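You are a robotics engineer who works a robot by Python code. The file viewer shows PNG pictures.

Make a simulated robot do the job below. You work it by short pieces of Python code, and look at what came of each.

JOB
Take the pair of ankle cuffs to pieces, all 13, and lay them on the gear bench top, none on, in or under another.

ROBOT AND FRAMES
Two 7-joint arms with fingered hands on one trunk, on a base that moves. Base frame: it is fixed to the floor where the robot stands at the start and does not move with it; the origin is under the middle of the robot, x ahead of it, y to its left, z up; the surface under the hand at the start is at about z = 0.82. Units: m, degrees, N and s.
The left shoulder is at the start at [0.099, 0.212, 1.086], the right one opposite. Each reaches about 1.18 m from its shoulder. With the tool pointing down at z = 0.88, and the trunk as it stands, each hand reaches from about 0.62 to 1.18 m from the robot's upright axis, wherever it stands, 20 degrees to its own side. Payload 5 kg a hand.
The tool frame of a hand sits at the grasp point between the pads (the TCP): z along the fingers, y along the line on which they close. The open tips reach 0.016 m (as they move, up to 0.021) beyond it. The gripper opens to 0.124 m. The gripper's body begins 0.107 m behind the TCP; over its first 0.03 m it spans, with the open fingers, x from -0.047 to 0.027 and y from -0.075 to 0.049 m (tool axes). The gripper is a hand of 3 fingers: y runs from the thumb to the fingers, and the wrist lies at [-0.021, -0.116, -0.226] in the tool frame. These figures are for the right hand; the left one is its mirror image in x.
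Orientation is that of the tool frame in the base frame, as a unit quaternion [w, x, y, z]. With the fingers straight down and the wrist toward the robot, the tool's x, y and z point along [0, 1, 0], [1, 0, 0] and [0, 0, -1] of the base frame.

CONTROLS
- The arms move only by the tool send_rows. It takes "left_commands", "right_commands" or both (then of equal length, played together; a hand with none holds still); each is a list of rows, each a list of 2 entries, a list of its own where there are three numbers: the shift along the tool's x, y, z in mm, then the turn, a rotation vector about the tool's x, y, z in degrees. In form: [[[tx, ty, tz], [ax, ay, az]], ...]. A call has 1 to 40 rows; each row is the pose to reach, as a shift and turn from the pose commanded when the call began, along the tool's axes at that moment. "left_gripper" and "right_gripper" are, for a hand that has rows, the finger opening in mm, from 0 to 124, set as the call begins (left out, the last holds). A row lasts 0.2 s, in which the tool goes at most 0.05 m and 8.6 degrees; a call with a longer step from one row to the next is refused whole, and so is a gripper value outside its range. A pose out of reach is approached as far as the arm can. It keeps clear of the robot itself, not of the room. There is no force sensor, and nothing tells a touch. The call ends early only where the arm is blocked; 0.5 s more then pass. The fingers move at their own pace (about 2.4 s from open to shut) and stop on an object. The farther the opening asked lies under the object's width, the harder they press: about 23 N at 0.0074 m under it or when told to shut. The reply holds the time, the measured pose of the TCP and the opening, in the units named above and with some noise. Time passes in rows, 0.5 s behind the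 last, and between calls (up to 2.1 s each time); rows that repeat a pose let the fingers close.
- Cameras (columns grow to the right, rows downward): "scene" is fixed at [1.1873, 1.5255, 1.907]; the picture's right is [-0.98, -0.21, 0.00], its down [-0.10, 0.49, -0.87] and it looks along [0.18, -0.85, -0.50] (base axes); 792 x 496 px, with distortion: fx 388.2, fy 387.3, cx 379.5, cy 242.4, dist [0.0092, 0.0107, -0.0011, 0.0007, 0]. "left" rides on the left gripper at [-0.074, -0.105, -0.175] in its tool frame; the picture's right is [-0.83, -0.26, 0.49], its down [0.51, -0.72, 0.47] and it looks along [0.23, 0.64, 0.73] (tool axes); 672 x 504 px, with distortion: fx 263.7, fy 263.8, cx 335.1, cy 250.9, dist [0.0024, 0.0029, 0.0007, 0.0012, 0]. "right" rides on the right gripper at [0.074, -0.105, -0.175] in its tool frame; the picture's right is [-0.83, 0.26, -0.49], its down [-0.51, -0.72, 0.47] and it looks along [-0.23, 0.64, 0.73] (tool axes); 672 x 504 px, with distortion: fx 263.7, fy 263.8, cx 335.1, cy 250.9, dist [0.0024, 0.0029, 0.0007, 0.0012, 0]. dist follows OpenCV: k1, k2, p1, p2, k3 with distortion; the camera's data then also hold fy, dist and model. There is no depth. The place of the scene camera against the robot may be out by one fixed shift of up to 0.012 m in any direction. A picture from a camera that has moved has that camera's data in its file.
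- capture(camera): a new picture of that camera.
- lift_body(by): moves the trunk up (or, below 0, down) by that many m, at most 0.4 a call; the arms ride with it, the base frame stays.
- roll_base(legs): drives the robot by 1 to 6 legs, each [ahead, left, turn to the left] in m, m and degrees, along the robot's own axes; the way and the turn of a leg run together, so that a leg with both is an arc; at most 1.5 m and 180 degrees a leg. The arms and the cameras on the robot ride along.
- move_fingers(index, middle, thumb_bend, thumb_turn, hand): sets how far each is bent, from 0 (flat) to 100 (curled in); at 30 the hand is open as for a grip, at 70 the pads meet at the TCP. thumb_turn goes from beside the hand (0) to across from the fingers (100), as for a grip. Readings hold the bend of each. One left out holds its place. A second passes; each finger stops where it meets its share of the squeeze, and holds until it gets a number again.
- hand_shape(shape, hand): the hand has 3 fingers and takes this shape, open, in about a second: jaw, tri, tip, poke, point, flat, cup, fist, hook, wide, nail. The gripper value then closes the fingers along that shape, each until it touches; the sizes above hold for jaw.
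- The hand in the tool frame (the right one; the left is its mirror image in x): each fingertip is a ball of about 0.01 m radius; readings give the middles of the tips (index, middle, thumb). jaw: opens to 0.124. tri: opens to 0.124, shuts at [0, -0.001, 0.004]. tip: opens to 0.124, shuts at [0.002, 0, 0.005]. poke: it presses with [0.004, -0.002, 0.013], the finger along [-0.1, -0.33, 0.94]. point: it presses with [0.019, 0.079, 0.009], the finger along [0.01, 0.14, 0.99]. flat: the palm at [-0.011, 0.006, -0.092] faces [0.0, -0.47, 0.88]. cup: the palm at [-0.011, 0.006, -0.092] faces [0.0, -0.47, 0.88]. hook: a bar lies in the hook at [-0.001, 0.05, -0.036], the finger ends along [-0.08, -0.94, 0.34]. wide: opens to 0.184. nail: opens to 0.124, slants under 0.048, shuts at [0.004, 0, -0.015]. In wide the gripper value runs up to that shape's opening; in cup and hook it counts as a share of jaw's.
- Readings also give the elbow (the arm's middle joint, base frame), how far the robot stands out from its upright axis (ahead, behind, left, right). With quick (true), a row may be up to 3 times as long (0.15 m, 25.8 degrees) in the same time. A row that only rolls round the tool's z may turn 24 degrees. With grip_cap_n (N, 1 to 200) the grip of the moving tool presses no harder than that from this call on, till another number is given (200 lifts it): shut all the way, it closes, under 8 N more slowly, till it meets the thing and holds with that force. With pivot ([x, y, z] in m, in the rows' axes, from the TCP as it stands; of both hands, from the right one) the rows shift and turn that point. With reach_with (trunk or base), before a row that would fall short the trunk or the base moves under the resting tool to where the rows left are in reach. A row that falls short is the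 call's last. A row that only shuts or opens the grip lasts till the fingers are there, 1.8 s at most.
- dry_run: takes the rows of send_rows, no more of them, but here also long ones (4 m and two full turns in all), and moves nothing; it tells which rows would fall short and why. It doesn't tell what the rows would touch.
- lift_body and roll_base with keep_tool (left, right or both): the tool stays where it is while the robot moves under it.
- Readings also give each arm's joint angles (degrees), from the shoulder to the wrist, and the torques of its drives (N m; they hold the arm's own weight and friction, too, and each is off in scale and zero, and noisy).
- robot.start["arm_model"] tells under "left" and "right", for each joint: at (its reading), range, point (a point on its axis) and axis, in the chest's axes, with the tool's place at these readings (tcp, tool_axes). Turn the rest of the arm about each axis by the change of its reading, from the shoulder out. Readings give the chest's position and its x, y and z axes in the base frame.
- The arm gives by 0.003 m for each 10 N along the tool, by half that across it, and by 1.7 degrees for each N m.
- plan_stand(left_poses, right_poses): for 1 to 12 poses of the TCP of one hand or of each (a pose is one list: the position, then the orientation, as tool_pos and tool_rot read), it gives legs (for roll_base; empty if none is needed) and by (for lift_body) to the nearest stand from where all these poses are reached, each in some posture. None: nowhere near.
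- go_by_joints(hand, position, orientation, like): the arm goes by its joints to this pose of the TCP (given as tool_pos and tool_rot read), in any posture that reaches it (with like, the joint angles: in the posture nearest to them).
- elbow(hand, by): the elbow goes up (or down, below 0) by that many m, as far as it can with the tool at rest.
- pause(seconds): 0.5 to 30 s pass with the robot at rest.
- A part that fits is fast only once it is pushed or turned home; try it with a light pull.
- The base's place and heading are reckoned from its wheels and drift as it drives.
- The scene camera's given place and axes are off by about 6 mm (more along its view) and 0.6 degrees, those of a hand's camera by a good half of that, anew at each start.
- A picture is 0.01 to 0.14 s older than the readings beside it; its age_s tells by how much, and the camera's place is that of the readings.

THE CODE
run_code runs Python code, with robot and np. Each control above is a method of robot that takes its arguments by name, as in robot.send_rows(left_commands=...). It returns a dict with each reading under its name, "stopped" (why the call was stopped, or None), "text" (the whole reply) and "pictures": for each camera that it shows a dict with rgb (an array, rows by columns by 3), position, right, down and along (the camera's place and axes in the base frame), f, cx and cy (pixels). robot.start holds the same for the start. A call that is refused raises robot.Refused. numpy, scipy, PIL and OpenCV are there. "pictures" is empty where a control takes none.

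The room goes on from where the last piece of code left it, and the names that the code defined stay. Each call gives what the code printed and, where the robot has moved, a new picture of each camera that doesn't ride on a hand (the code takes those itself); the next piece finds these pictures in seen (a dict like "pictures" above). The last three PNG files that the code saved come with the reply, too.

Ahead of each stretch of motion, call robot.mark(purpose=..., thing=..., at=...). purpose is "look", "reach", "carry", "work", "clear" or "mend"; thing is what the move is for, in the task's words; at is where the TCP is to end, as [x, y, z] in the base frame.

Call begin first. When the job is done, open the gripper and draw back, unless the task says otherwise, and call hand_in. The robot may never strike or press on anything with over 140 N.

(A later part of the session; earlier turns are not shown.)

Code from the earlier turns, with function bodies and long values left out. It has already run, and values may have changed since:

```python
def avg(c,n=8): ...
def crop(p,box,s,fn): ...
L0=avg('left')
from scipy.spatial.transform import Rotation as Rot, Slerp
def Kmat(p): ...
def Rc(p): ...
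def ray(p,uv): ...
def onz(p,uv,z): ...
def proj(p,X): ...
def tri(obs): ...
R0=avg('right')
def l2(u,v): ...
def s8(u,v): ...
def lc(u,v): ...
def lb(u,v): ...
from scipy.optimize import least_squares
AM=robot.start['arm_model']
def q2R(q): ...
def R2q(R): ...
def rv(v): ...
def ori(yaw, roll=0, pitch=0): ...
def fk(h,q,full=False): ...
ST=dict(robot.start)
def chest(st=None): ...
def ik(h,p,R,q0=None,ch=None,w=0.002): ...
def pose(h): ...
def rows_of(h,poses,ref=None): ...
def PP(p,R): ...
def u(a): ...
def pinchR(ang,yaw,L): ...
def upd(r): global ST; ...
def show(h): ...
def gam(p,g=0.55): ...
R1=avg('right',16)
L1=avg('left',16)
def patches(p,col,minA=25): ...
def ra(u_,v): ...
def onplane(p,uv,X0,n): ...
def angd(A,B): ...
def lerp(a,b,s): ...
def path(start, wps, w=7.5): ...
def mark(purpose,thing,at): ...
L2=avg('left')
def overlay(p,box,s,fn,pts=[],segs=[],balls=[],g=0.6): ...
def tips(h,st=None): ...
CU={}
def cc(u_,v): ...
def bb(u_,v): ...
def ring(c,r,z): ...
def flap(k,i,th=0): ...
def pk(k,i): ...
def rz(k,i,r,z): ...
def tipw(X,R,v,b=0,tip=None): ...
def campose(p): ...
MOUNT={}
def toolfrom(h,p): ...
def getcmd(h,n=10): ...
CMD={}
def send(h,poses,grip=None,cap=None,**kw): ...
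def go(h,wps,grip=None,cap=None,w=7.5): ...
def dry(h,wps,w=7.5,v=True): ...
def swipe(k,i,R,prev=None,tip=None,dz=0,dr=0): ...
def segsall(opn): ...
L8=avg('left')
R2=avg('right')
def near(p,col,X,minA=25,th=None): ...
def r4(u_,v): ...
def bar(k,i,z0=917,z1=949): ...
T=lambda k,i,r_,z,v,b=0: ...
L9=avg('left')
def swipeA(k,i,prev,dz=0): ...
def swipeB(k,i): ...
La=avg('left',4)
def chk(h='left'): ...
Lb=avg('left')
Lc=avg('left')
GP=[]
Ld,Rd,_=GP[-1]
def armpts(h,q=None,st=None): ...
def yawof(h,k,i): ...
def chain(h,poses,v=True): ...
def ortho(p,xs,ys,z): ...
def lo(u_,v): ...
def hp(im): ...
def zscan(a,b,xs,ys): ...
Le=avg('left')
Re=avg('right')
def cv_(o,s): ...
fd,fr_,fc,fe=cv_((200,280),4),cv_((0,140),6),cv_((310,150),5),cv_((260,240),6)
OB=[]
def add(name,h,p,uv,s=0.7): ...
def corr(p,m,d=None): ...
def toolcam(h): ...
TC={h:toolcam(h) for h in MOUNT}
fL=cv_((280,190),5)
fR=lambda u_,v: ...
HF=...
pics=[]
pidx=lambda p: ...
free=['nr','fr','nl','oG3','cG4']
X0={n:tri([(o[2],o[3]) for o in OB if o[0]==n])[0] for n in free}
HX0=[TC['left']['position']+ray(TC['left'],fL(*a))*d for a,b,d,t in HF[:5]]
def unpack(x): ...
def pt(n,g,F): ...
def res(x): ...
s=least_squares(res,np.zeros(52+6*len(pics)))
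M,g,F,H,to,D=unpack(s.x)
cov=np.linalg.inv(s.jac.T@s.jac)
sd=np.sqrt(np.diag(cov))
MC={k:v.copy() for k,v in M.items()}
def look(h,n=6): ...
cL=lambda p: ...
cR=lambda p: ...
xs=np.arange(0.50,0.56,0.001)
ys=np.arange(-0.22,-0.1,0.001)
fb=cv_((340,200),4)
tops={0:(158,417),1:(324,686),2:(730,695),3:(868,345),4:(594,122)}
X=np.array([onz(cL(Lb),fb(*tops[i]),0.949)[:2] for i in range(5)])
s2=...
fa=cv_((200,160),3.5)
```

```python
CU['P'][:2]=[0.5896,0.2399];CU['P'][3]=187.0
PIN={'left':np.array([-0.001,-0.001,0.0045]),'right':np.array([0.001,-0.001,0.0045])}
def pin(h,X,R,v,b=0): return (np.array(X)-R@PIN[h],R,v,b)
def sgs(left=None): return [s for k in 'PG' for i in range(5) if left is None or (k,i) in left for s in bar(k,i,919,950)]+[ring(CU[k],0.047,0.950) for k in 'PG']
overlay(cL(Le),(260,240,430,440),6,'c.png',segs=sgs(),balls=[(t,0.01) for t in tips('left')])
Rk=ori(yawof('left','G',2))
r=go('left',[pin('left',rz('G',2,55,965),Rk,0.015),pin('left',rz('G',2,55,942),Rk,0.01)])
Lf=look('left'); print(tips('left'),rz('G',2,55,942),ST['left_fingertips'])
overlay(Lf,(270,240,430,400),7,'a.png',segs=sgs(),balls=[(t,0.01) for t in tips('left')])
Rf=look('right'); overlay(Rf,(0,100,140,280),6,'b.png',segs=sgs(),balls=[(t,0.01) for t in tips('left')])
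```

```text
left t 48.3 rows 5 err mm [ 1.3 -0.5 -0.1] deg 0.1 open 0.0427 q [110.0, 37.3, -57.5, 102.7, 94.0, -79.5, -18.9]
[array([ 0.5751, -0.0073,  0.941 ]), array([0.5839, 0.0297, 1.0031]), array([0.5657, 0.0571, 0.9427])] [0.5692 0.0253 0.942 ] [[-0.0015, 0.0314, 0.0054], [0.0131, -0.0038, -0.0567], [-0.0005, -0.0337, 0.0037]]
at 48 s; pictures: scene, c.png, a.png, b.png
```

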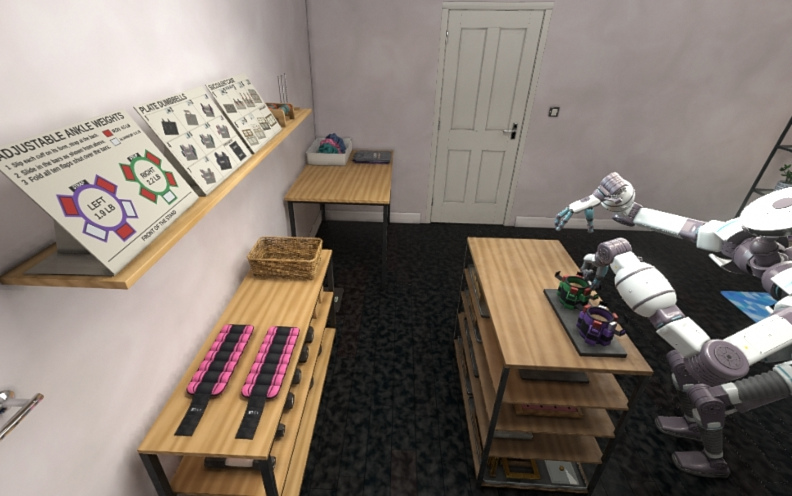

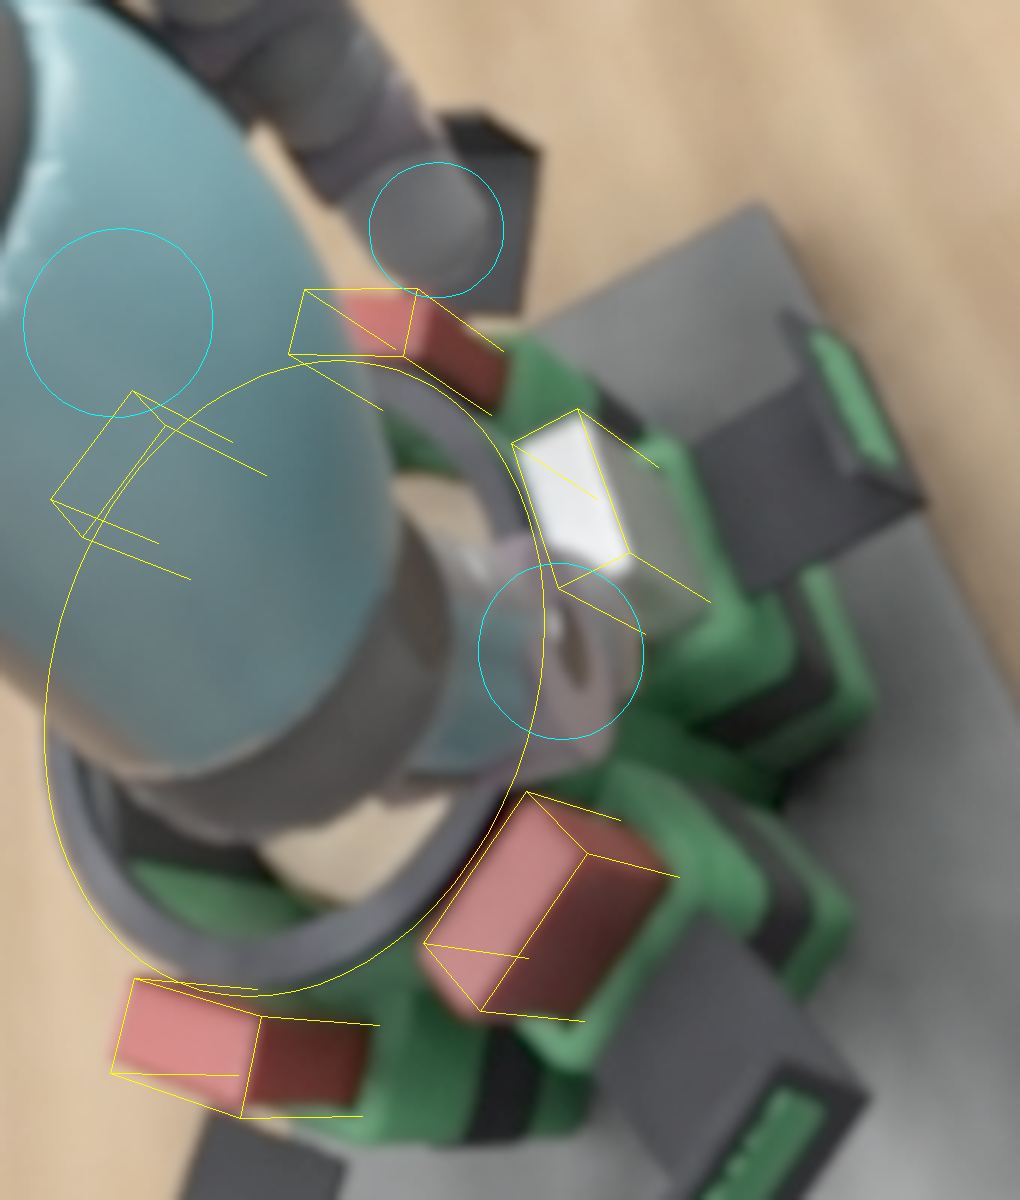

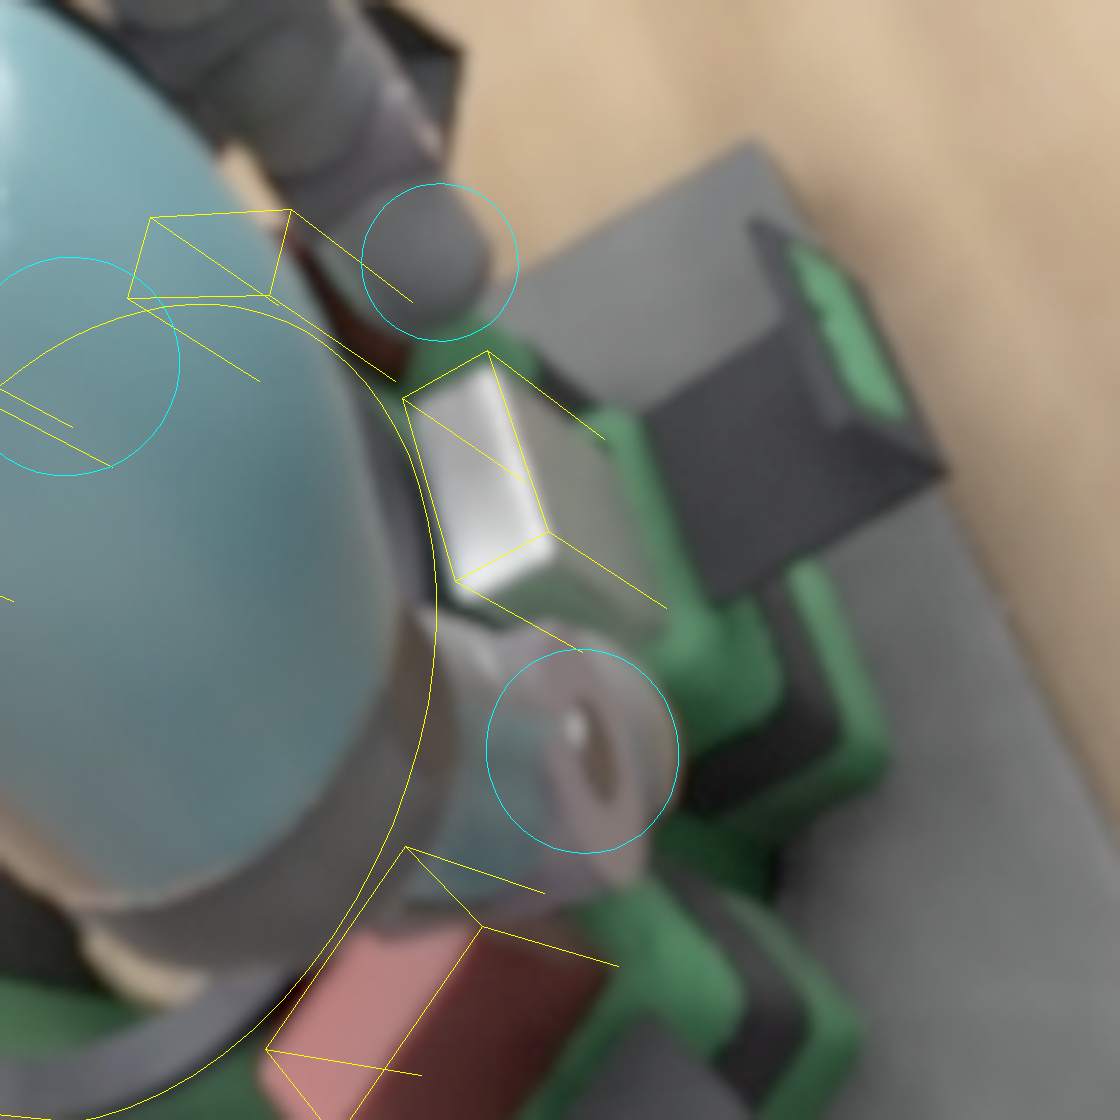

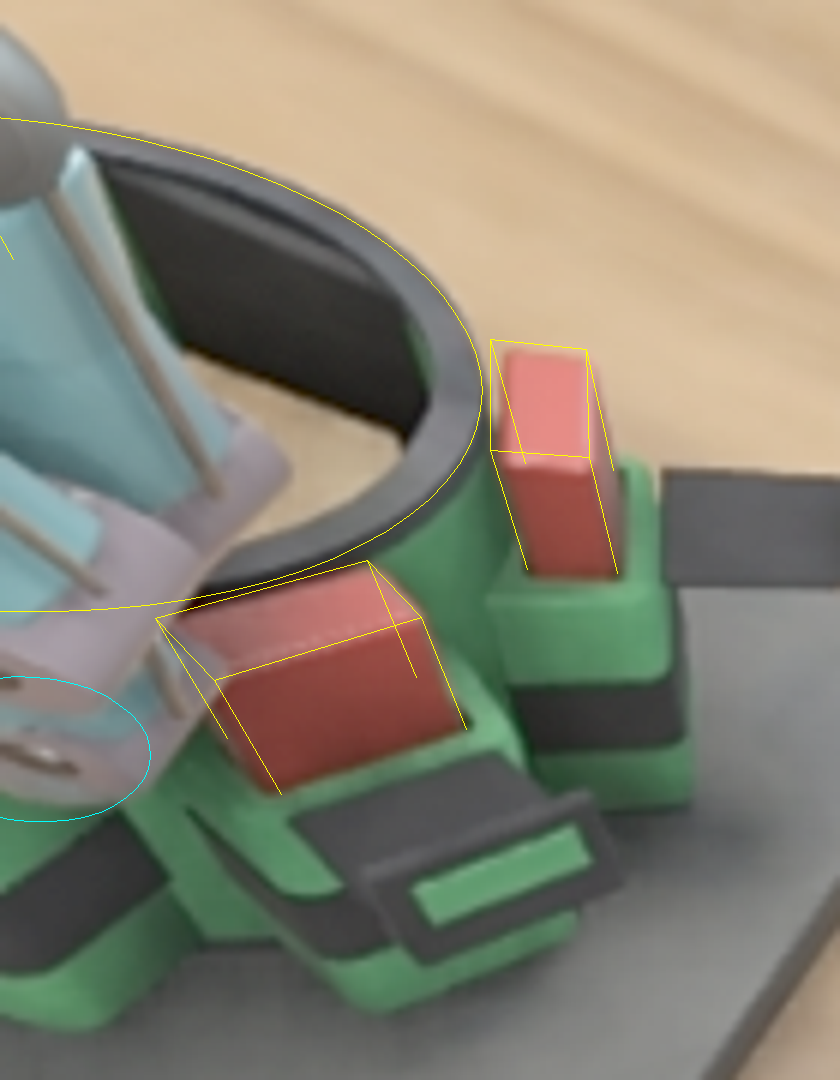

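```python
r=send('left',[CMD['left']],grip=0,cap=15); print(ST['left_fingertips'],ST['left_bend'])
Lg=look('left')
overlay(Lg,(270,240,430,400),7,'a.png',segs=sgs(),balls=[(t,0.01) for t in tips('left')])
if 0.018<ST['left_opening']<0.028:
    p0,Rk=CMD['left']
    mark('work','near bar of the green cuff',p0+[0,0,0.024])
    r=go('left',[(p0+[0,0,0.024],Rk,0.008)]); print(ST['left_fingertips'])
    Lg=look('left')
    overlay(Lg,(270,240,430,400),7,'c.png',segs=sgs()+bar('G',2,874,974),balls=[(t,0.01) for t in tips('left')])
    Rf=look('right'); overlay(Rf,(0,100,140,280),6,'b.png',segs=sgs())
```

```text
left t 50.0 rows 1 err mm [ 1.1 -0.1 -0.2] deg 0.1 open 0.0221 q [110.0, 37.3, -57.5, 102.8, 94.0, -79.5, -18.9]
[[-0.0027, 0.0184, 0.0051], [0.0124, -0.0047, -0.0642], [-0.0007, -0.0219, 0.0031]] [64.0, 96.0, 62.0, 100.0]
left t 51.1 rows 4 err mm [ 0.5 -0.5  0.2] deg 0.1 open 0.0203 q [112.4, 37.0, -57.5, 102.3, 95.5, -80.5, -18.1]
[[-0.0027, 0.0184, 0.0051], [0.0128, -0.0037, -0.0704], [-0.0007, -0.0219, 0.0031]]
at 51 s; pictures: scene, a.png, c.png, b.png
```

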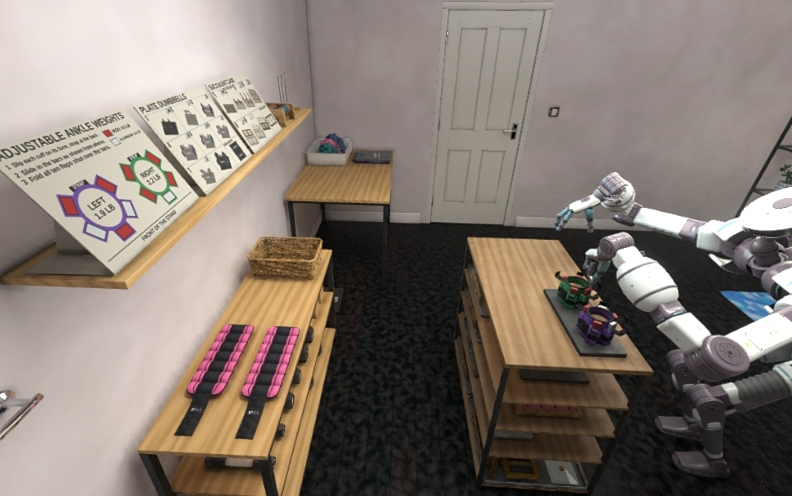

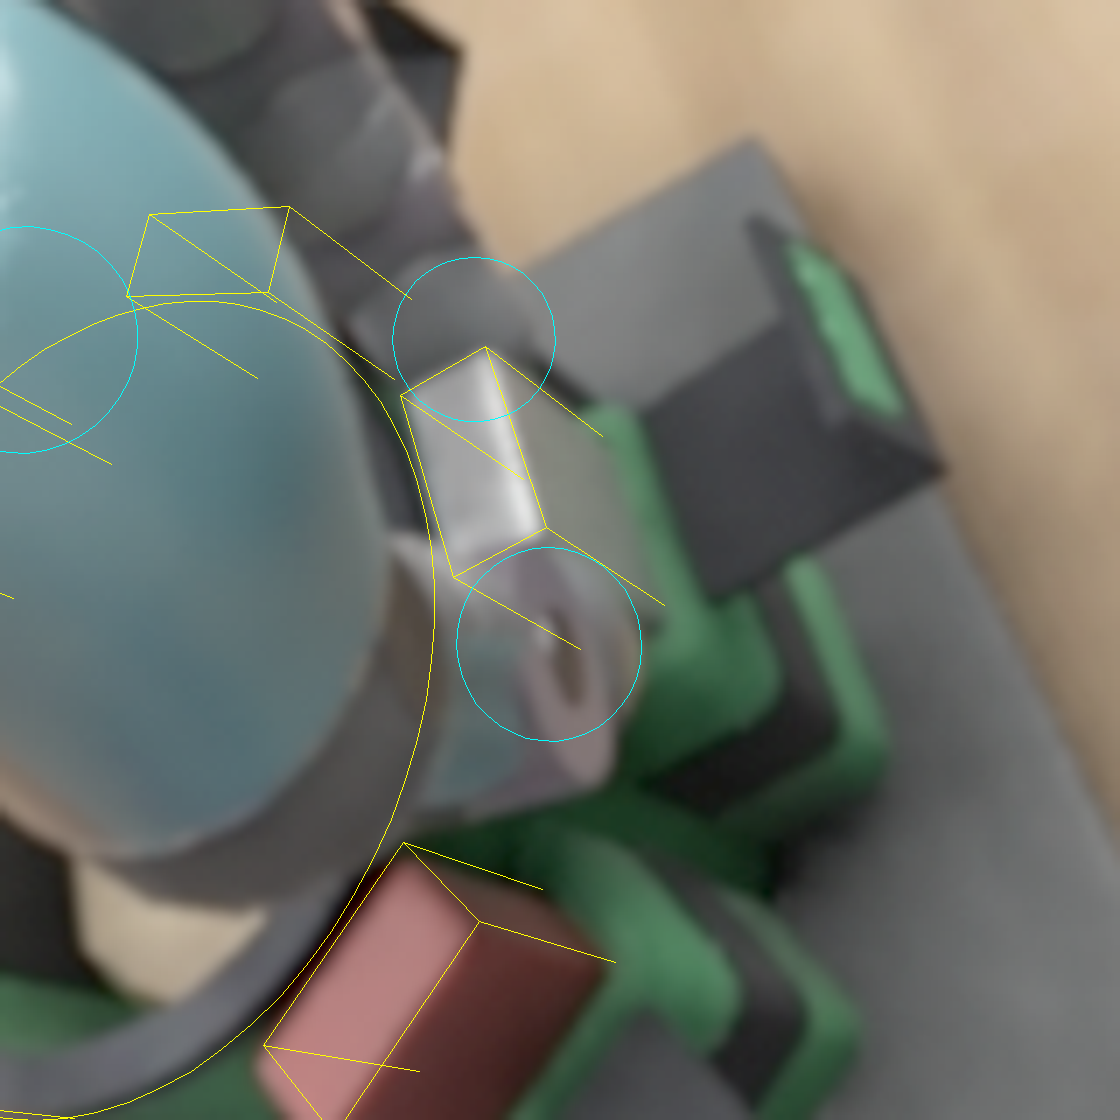

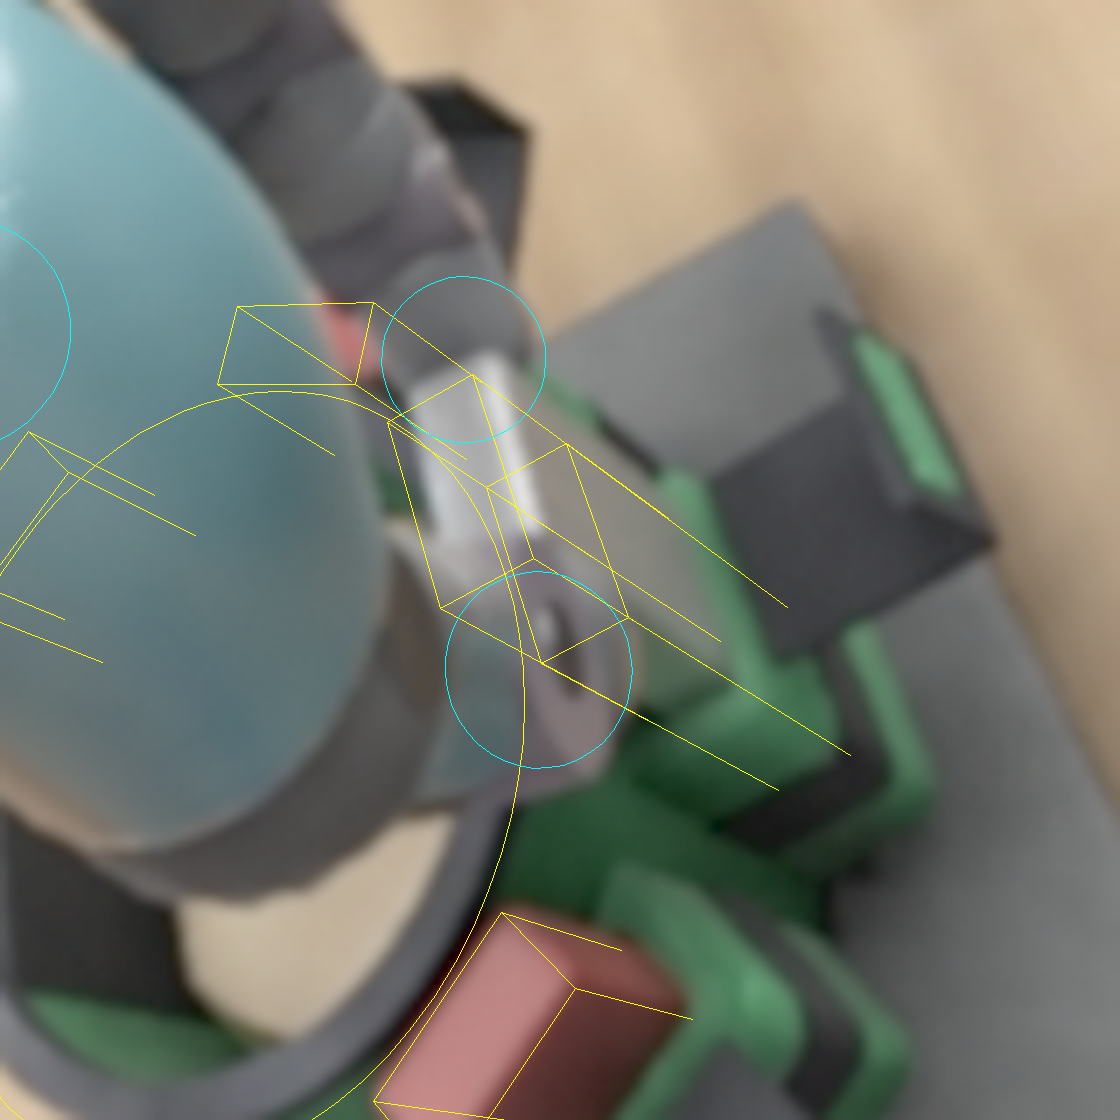

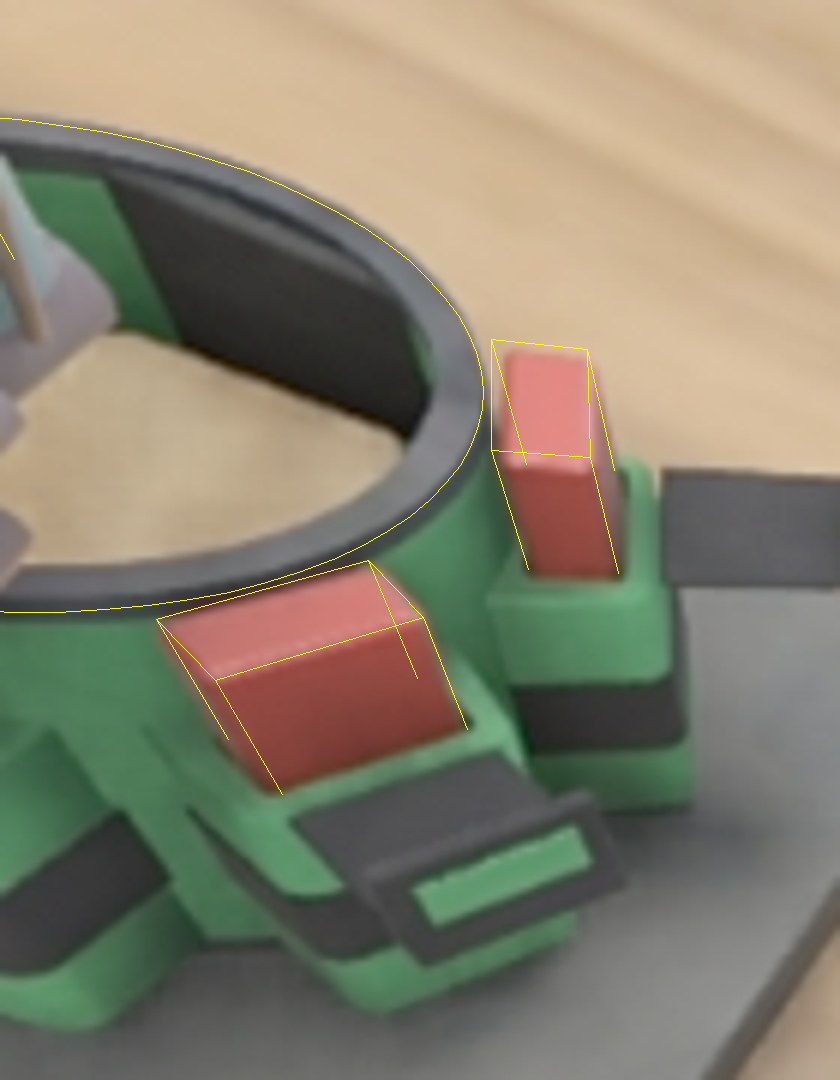

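```python
PIN={'left':np.array([-0.0015,-0.0015,0.0042]),'right':np.array([0.0015,-0.0015,0.0042])}
BO=np.array([0.4147,0.3664,0]); EX=u(8.5); EY=-u(98.5); ZB=0.823
def bl(a,b,z=None): return BO+EX*a+EY*b+np.array([0,0,ZB if z is None else z])
def tobl(X): return np.array([(X-BO)@EX,(X-BO)@EY,X[2]])
print('stand',[tobl(pt(n,g,F)) for n in ['nl','nr','fr']],'P',tobl(np.r_[CU['P'][:2],0]),'G',tobl(np.r_[CU['G'][:2],0]))
print('far edge',[tobl(onz(cL(L0),l2(*uv),ZB)) for uv in [(688,484),(1310,0)]],[tobl(onz(cR(R0),l2(*uv),ZB)) for uv in [(0,145),(680,475),(822,720),(830,1000)]],tobl(onz(cR(R1),l2(847,918),ZB)))
def swivel(h,q):
    A=armpts(h,q); S,E,W=A[1],A[3],A[5]; n=(W-S)/np.linalg.norm(W-S); d=E-S-n*((E-S)@n); hz=np.cross([0,0,1],n)*(1 if h=='left' else -1); hz/=np.linalg.norm(hz); up=np.cross(n,hz)*(1 if h=='left' else -1)
    return np.degrees(np.arctan2(d@up,d@hz))
for q in [[101,65.9,-14.8,123.8,79.7,-113.9,40.5],[103.3,58.2,-38.0,120.7,64.7,-100.7,46.5],[100.4,52.0,-43.9,115.3,55.5,-95.2,47.2],[97.8,57.7,-40.5,111.9,58.5,-90.8,39.9],[109.5,41.4,-56.9,121.2,53.3,-102.2,64.3],[118.9,24.7,-69.0,98.7,50.7,-94.9,64.9],[113.2,36.9,-56.9,102.5,95.8,-81.2,-17.0],ST['left_joint angles']]: print(round(swivel('left',q),1),end=' ')
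print()
def iksw(h,p,R,sw,q0):
    c,C=chest(); pc=C.T@(np.array(p)-c); Rc_=C.T@R; rg=np.array(AM[h]['range'])
    def f(q):
        a,B=fk(h,q); return np.r_[(a-pc)*100,Rot.from_matrix(B@Rc_.T).as_rotvec()*20,0.01*(swivel(h,q)-sw)]
    s=least_squares(f,np.clip(q0,rg[:,0]+1.1,rg[:,1]-1.1),bounds=(rg[:,0]+1,rg[:,1]-1),max_nfev=30); return s.x,np.linalg.norm(s.fun[:6])
def obstacles():
    O=[]
    for k in 'PG':
        O+=ring(CU[k],0.047,0.952)[::3]
        for i in range(5): O+=[x for s_ in flap(k,i,80)+bar(k,i,919,951) for x in s_]
    return np.array(O)
def spheres(h,q):
    A=armpts(h,q); c,C=chest(); R=C@fk(h,q)[1]; p=A[-1]; E,J5,W=A[3],A[4],A[5]; sx=-1 if h=='left' else 1
    S={'elbow':(E,0.075),'f0':(E*.5+J5*.5,0.055),'f1':(J5,0.055),'f2':(J5*.72+W*.28,0.075),'f3':(J5*.55+W*.45,0.082),'f4':(J5*.35+W*.65,0.075),'wrist':(W,0.055),'w2':(A[6],0.04),
       'cam':(p+R@[0.074*sx,-0.115,-0.19],0.04),'palm':(p+R@[0,-0.04,-0.125],0.042),'thumb':(p+R@[0,-0.05,-0.06],0.022),'kn':(p+R@[0,0.025,-0.09],0.035)}
    return S
def clear(h,q):
    O=obstacles(); d={n:np.linalg.norm(O-x,axis=1).min()-r_ for n,(x,r_) in spheres(h,q).items()}; n=min(d,key=d.get); return n,round(d[n]*1000)
def leanR(h,yaw,lam): # lam>0: wrist toward tool +x (left at yaw 0)
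    return ori(yaw,-lam)
print(leanR('left',0,30)[:,2])
for yaw in [8.5,-20]:
  for lam in [30]:
    for a,b in [(0.34,0.05),(0.40,0.05),(0.46,0.05),(0.34,0.19),(0.40,0.19),(0.46,0.19)]:
        out=[]
        for sw in [-35,-20,0,20]:
            q,e=iksw('left',bl(a,b,0.838),leanR('left',yaw,lam),sw,[90,45,-50,80,50,-90,20]); out.append((sw,clear('left',q),round(armpts('left',q)[3][2],2),round(e,2)))
        print(yaw,lam,a,b,out,np.round(q))
```

```text
stand [array([0.0685, 0.0596, 0.8417]), array([0.0755, 0.4558, 0.8417]), array([0.2424, 0.4513, 0.8417])] P [0.1543 0.151  0.    ] G [0.1574 0.3594 0.    ]
far edge [array([0.514 , 0.0008, 0.823 ]), array([0.5164, 0.84  , 0.823 ])] [array([0.5101, 0.1845, 0.823 ]), array([0.5073, 0.769 , 0.823 ]), array([0.2962, 0.9616, 0.823 ]), array([0.0956, 0.9583, 0.823 ])] [-0.0027  0.9639  0.823 ]
-42.6 -28.9 -27.7 -27.1 -22.7 -17.3 -24.8 -24.5 
[ 0.    -0.5   -0.866]
8.5 30 0.34 0.05 [(-35, ('cam', 66), np.float64(0.89), np.float64(0.0)), (-20, ('cam', 66), np.float64(0.95), np.float64(0.0)), (0, ('cam', 67), np.float64(1.0), np.float64(0.02)), (20, ('cam', 67), np.float64(1.08), np.float64(0.02))] [126.  62. -97.  85.  93. -36.  40.]
8.5 30 0.4 0.05 [(-35, ('cam', 89), np.float64(0.91), np.float64(0.0)), (-20, ('cam', 89), np.float64(0.97), np.float64(0.0)), (0, ('cam', 89), np.float64(1.02), np.float64(0.02)), (20, ('cam', 89), np.float64(1.08), np.float64(0.04))] [125.  55. -97.  72. 101. -37.  31.]
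8.5 30 0.46 0.05 [(-35, ('f3', 104), np.float64(0.95), np.float64(0.0)), (-20, ('f4', 118), np.float64(0.99), np.float64(0.0)), (0, ('f4', 127), np.float64(1.05), np.float64(0.0)), (20, ('f4', 129), np.float64(1.06), np.float64(0.04))] [123.  47. -93.  57. 108. -41.  20.]
8.5 30 0.34 0.19 [(-35, ('f4', 2), np.float64(0.88), np.float64(0.0)), (-20, ('w2', 16), np.float64(0.95), np.float64(0.0)), (0, ('w2', 16), np.float64(1.0), np.float64(0.02)), (20, ('w2', 16), np.float64(1.0), np.float64(0.05))] [109.  52. -72.  89.  70. -49.  57.]
8.5 30 0.4 0.19 [(-35, ('f4', -3), np.float64(0.91), np.float64(0.0)), (-20, ('f4', 13), np.float64(0.96), np.float64(0.0)), (0, ('f4', 23), np.float64(1.01), np.float64(0.01)), (20, ('f4', 30), np.float64(1.04), np.float64(0.05))] [119.  47. -85.  76.  80. -42.  50.]
8.5 30 0.46 0.19 [(-35, ('f3', -2), np.float64(0.94), np.float64(0.0)), (-20, ('f3', 18), np.float64(0.98), np.float64(0.0)), (0, ('f3', 36), np.float64(1.04), np.float64(0.02)), (20, ('f3', 37), np.float64(1.04), np.float64(0.04))] [119.  40. -85.  61.  89. -42.  39.]
-20 30 0.34 0.05 [(-35, ('thumb', 102), np.float64(0.93), np.float64(0.0)), (-20, ('thumb', 102), np.float64(0.98), np.float64(0.0)), (0, ('thumb', 102), np.float64(1.02), np.float64(0.0)), (20, ('thumb', 102), np.float64(1.05), np.float64(0.03))] [119.  55. -87.  66. 124. -55. -11.]
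-20 30 0.4 0.05 [(-35, ('f3', 127), np.float64(0.96), np.float64(0.0)), (-20, ('cam', 134), np.float64(1.0), np.float64(0.0)), (0, ('cam', 134), np.float64(1.05), np.float64(0.0)), (20, ('cam', 134), np.float64(1.09), np.float64(0.01))] [ 129.   45. -106.   48.  144.  -56.  -24.]
-20 30 0.46 0.05 [(-35, ('f2', 95), np.float64(1.05), np.float64(0.25)), (-20, ('f2', 98), np.float64(1.05), np.float64(0.26)), (0, ('f2', 101), np.float64(1.05), np.float64(0.26)), (20, ('f2', 103), np.float64(1.05), np.float64(0.27))] [120.  27. -73.  12. 120. -73. -33.]
-20 30 0.34 0.19 [(-35, ('f4', 27), np.float64(0.91), np.float64(0.0)), (-20, ('f4', 40), np.float64(0.97), np.float64(0.0)), (0, ('f4', 50), np.float64(1.02), np.float64(0.02)), (20, ('f4', 52), np.float64(1.03), np.float64(0.05))] [116.  48. -80.  72. 110. -51.   4.]
-20 30 0.4 0.19 [(-35, ('f3', 25), np.float64(0.95), np.float64(0.0)), (-20, ('f3', 42), np.float64(0.99), np.float64(0.0)), (0, ('f3', 59), np.float64(1.05), np.float64(0.01)), (20, ('f3', 59), np.float64(1.05), np.float64(0.04))] [120.  40. -86.  56. 120. -53.  -6.]
-20 30 0.46 0.19 [(-35, ('f2', 21), np.float64(1.0), np.float64(0.0)), (-20, ('f2', 35), np.float64(1.02), np.float64(0.0)), (0, ('f3', 51), np.float64(1.05), np.float64(0.0)), (20, ('f3', 58), np.float64(1.08), np.float64(0.0))] [ 126.   27. -106.   31.  146.  -57.  -23.]
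at 51 s; pictures: none, as the robot has not moved
```

```python
ELL=0.095
def layposes(h,Xp,yaw,lam,ell=None,zb=None):
    # Xp: final pinch point (xy); returns pre-place waypoint and arc waypoints
    ell=ell or ELL; zb=zb or ZB
    R=leanR(h,yaw,lam); d=-np.sign(lam)*u(yaw+90); X=np.r_[Xp[:2],zb]; th0=abs(lam)
    def arc(th):
        t=np.radians(th); drag=0.006*(90-th)/(90-th0)
        return X+d*(ell-(ell*np.sin(t)-0.006*np.cos(t))+drag)+[0,0,ell*np.cos(t)+0.006*np.sin(t)]
    pre=arc(th0)+d*0.02+[0,0,0.013]
    thf=90-np.degrees(np.arcsin(0.0047/ell))
    A=[pin(h,arc(th),R,0.016 if th<75 else 0.010) for th in list(np.arange(th0,thf-4,10))+[thf]]
    return pre,R,d,A
SLOT={'left':[(0.325,0.03),(0.385,0.03),(0.445,0.03),(0.33,0.155),(0.39,0.155),(0.45,0.155)]}
YL=-10;LAM=30
for a,b in SLOT['left']:
    pre,R,d,A=layposes('left',bl(a,b),YL,LAM); out=[]
    for X in [pre,A[2][0],A[-1][0]]:
        q,e=iksw('left',X,R,-30,[90,45,-50,80,50,-90,20]); out.append((clear('left',q),round(float(e),2),int(q[3])))
    print(a,b,out)
def carry(h,slot,yaw,lam,ztop=1.068,amin=0.29):
    p0,Rk=CMD[h]; pre,R,d,A=layposes(h,bl(*slot),yaw,lam)
    top=np.r_[p0[:2],ztop]; hi=np.r_[pre[:2],ztop-0.012]
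    w=[(np.r_[p0[:2],1.022],Rk,0.016),(top+[0,0,0.006],Rk,0.025,0.012)]
    mid=lerp((top,Rk),(hi,R),0.8)
    w+=[(np.r_[hi[:2],ztop-0.004],mid[1],0.045,0.05),pin(h,pre,R,0.035)]
    return w,A
w,A=carry('left',SLOT['left'][1],YL,LAM); dry('left',w+A)
ps=path(CMD['left'],w)
O=obstacles()
def barclear(h,ps):
    out=[]
    for p,R in ps:
        B=np.array([p+R@(PIN[h]+[sx*0.006,sy*0.012,z]) for sx in(-1,1) for sy in (-1,1) for z in [0.06,0.1]])
        out.append(int(1000*np.linalg.norm(B[:,None]-O[None],axis=2).min()))
    return out
print(barclear('left',ps),[round(float(p[2]),3) for p,R in ps])
```

```text
0.325 0.03 [(('thumb', 34), 0.0, 85), (('thumb', 69), 0.0, 79), (('thumb', 99), 0.0, 74)]
0.385 0.03 [(('thumb', 90), 0.0, 72), (('thumb', 118), 0.0, 65), (('cam', 124), 0.0, 60)]
0.445 0.03 [(('f3', 119), 0.0, 56), (('f3', 135), 0.0, 47), (('f3', 134), 0.0, 39)]
0.33 0.155 [(('f3', 51), 0.0, 86), (('f4', 62), 0.0, 82), (('cam', 52), 0.0, 79)]
0.39 0.155 [(('f3', 51), 0.0, 74), (('f3', 61), 0.0, 69), (('f4', 54), 0.0, 65)]
0.45 0.155 [(('f3', 49), 0.0, 58), (('f3', 56), 0.0, 52), (('f3', 48), 0.0, 47)]
27 ok
[3, 12, 4, 6, 2, 17, 16, 17, 21, 19, 37, 71, 98, 119, 129, 131, 137, 144] [0.98, 0.996, 1.011, 1.029, 1.054, 1.074, 1.072, 1.071, 1.07, 1.069, 1.068, 1.066, 1.065, 1.047, 1.013, 0.979, 0.945, 0.924]
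at 51 s; pictures: scene
```

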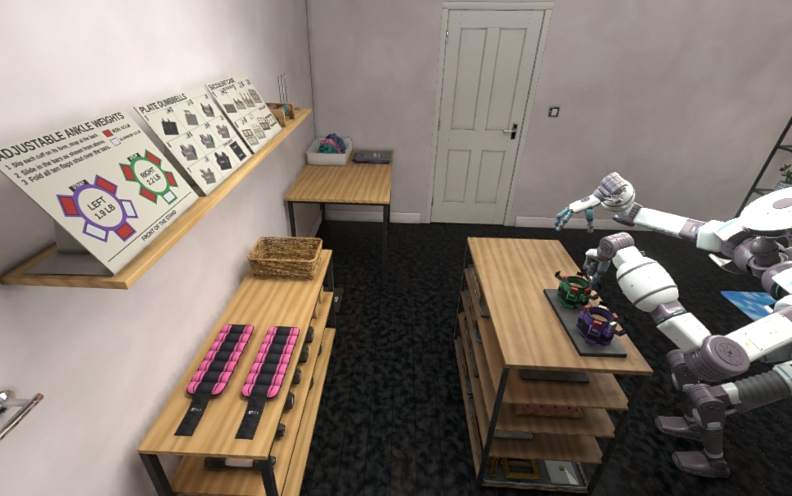

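```python
w,A=carry('left',SLOT['left'][1],YL,LAM,ztop=1.072)
mark('carry','near bar of the green cuff',A[-1][0])
r=go('left',w); print(ST['left_elbow'],swivel('left',ST['left_joint angles']),clear('left',ST['left_joint angles']),ST['left_fingertips'])
def held(h,ell=0.095,top=0.008,rot=0):
    p,R=pose(h); c_=p+R@PIN[h]; R=R@rv([0,rot,0]); q=lambda z:[c_+R@[x,y,z] for x,y in [(-.006,.012),(.006,.012),(.006,-.012),(-.006,-.012),(-.006,.012)]]
    return [q(-top),q(ell)]+[[a_,b_] for a_,b_ in zip(q(-top)[:4],q(ell)[:4])]
Lh=look('left'); overlay(Lh,(280,240,460,400),6,'a.png',segs=held('left'))
S2=avg('scene');overlay(S2,(500,250,660,380),7,'b.png',segs=held('left'),g=.8)
overlay(Lh,(0,0,672,504),1.7,'c.png',g=.8)
```

```text
left t 55.2 rows 18 err mm [-0.8  1.4  0.4] deg 0.3 open 0.0215 q [106.8, 49.5, -52.9, 72.2, 92.0, -65.1, 14.9]
[0.2775, 0.5566, 0.9972] -25.163604773032407 ('thumb', 91) [[-0.0027, 0.0184, 0.0051], [0.0138, -0.0031, -0.0714], [-0.0015, -0.0218, 0.0032]]
at 55 s; pictures: scene, a.png, b.png, c.png
```

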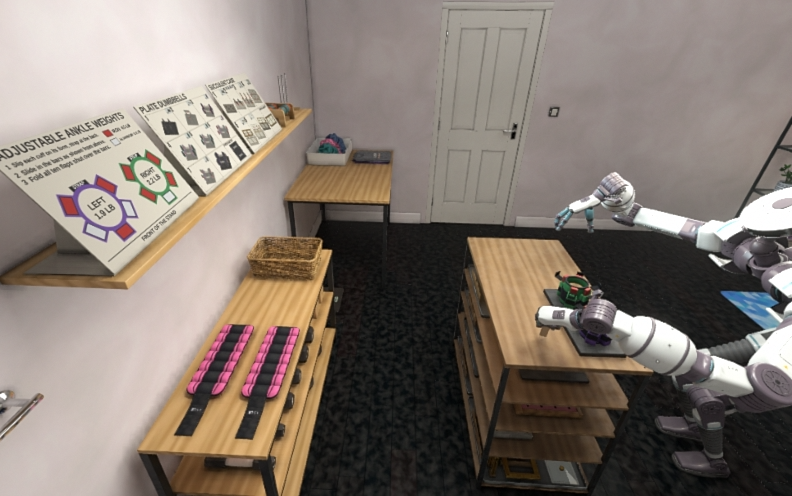

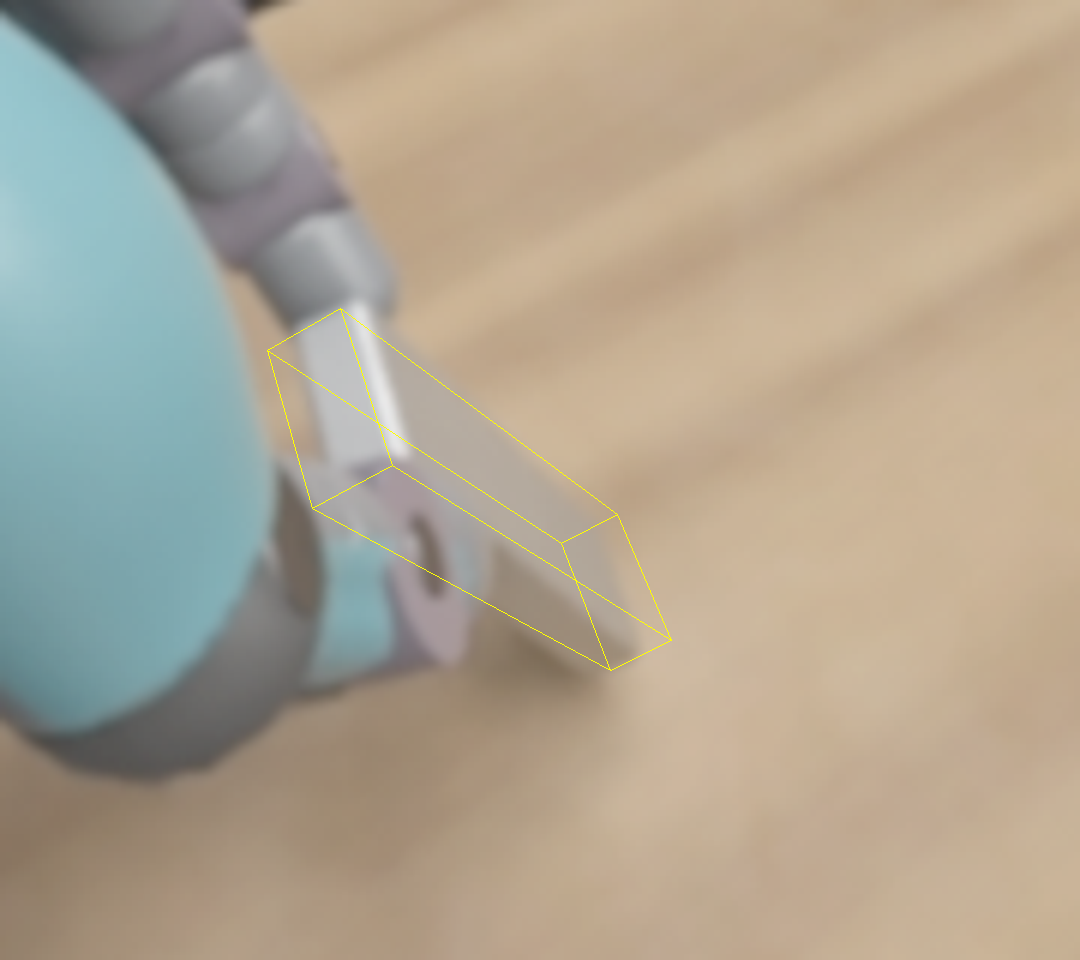

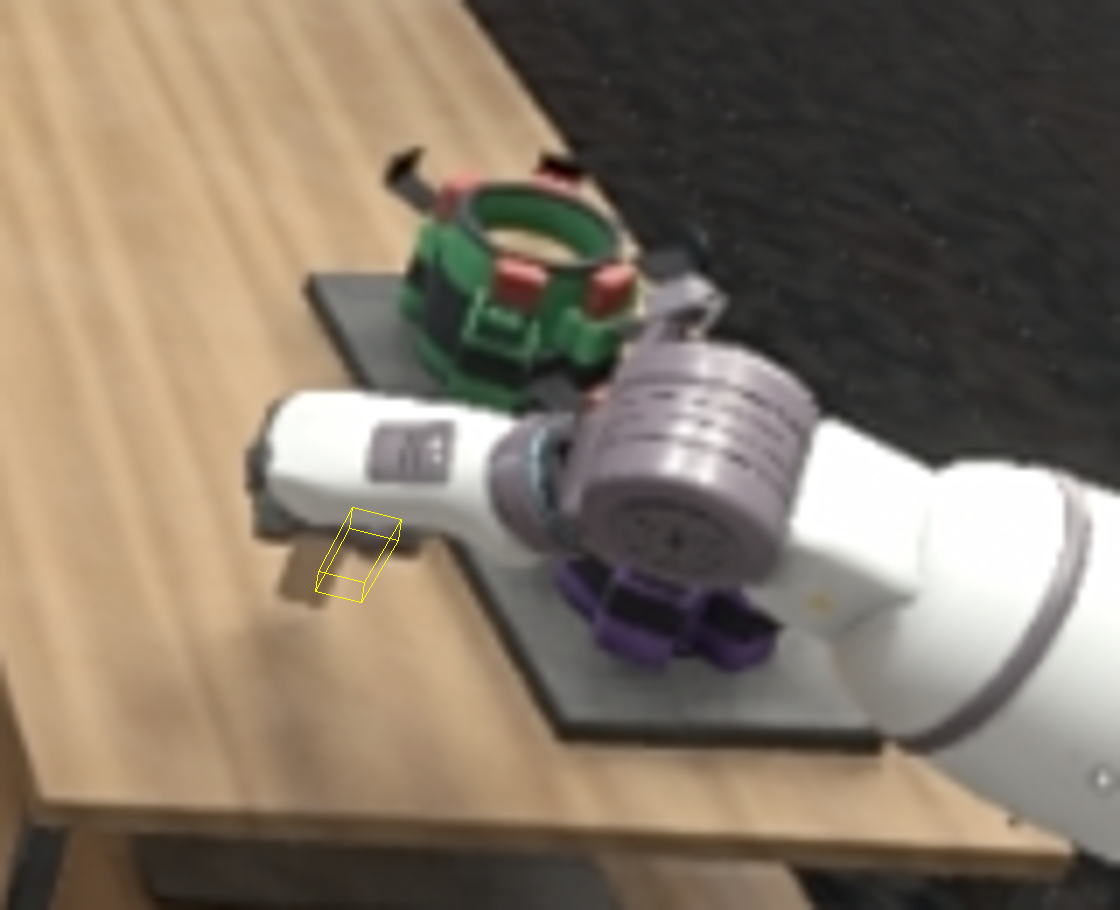

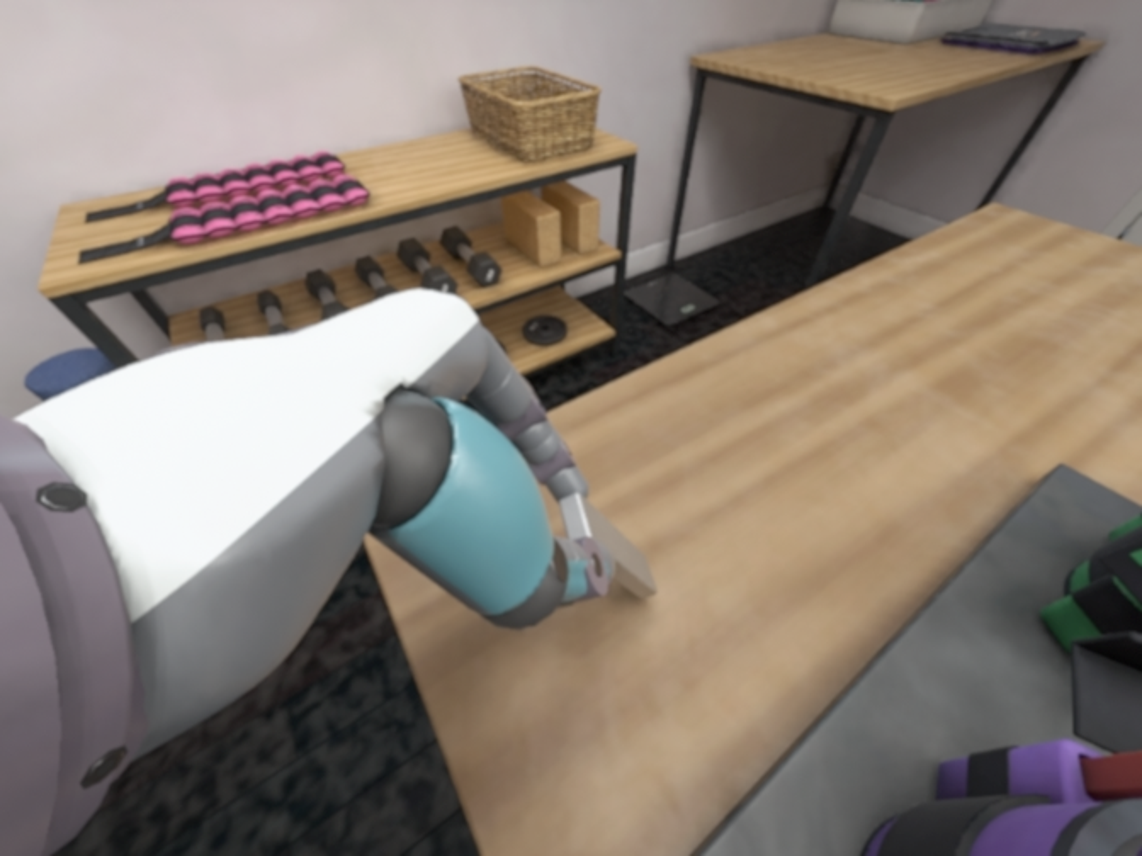

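```python
r=go('left',A); print(ST['left_fingertips'],tips('left'),ST['left_joint torques'])
Li=look('left'); overlay(Li,(280,170,520,400),4.5,'a.png',segs=held('left',rot=-57),balls=[(t,0.01) for t in tips('left')])
S2=avg('scene');overlay(S2,(490,280,620,390),8,'b.png',g=.8)
xs=np.arange(0.80,0.92,0.001);ys=np.arange(0.10,0.24,0.001)
print(zscan(Lh,Li,xs,ys))
```

```text
left t 57.6 rows 10 err mm [-1.1 -2.2  0.9] deg 0.3 open 0.021 q [101.2, 48.6, -50.5, 60.9, 96.0, -63.0, 0.3]
[[-0.0033, 0.0144, 0.0031], [0.0138, -0.0031, -0.0714], [-0.0007, -0.0187, 0.0026]] [array([0.8142, 0.387 , 0.8365]), array([0.8057, 0.4413, 0.8924]), array([0.7821, 0.3951, 0.8355])] [43.12, 14.53, 11.3, 7.66, 0.71, 0.86, -0.24]
(np.float64(0.825), np.float64(0.98))
at 58 s; pictures: scene, a.png, b.png
```

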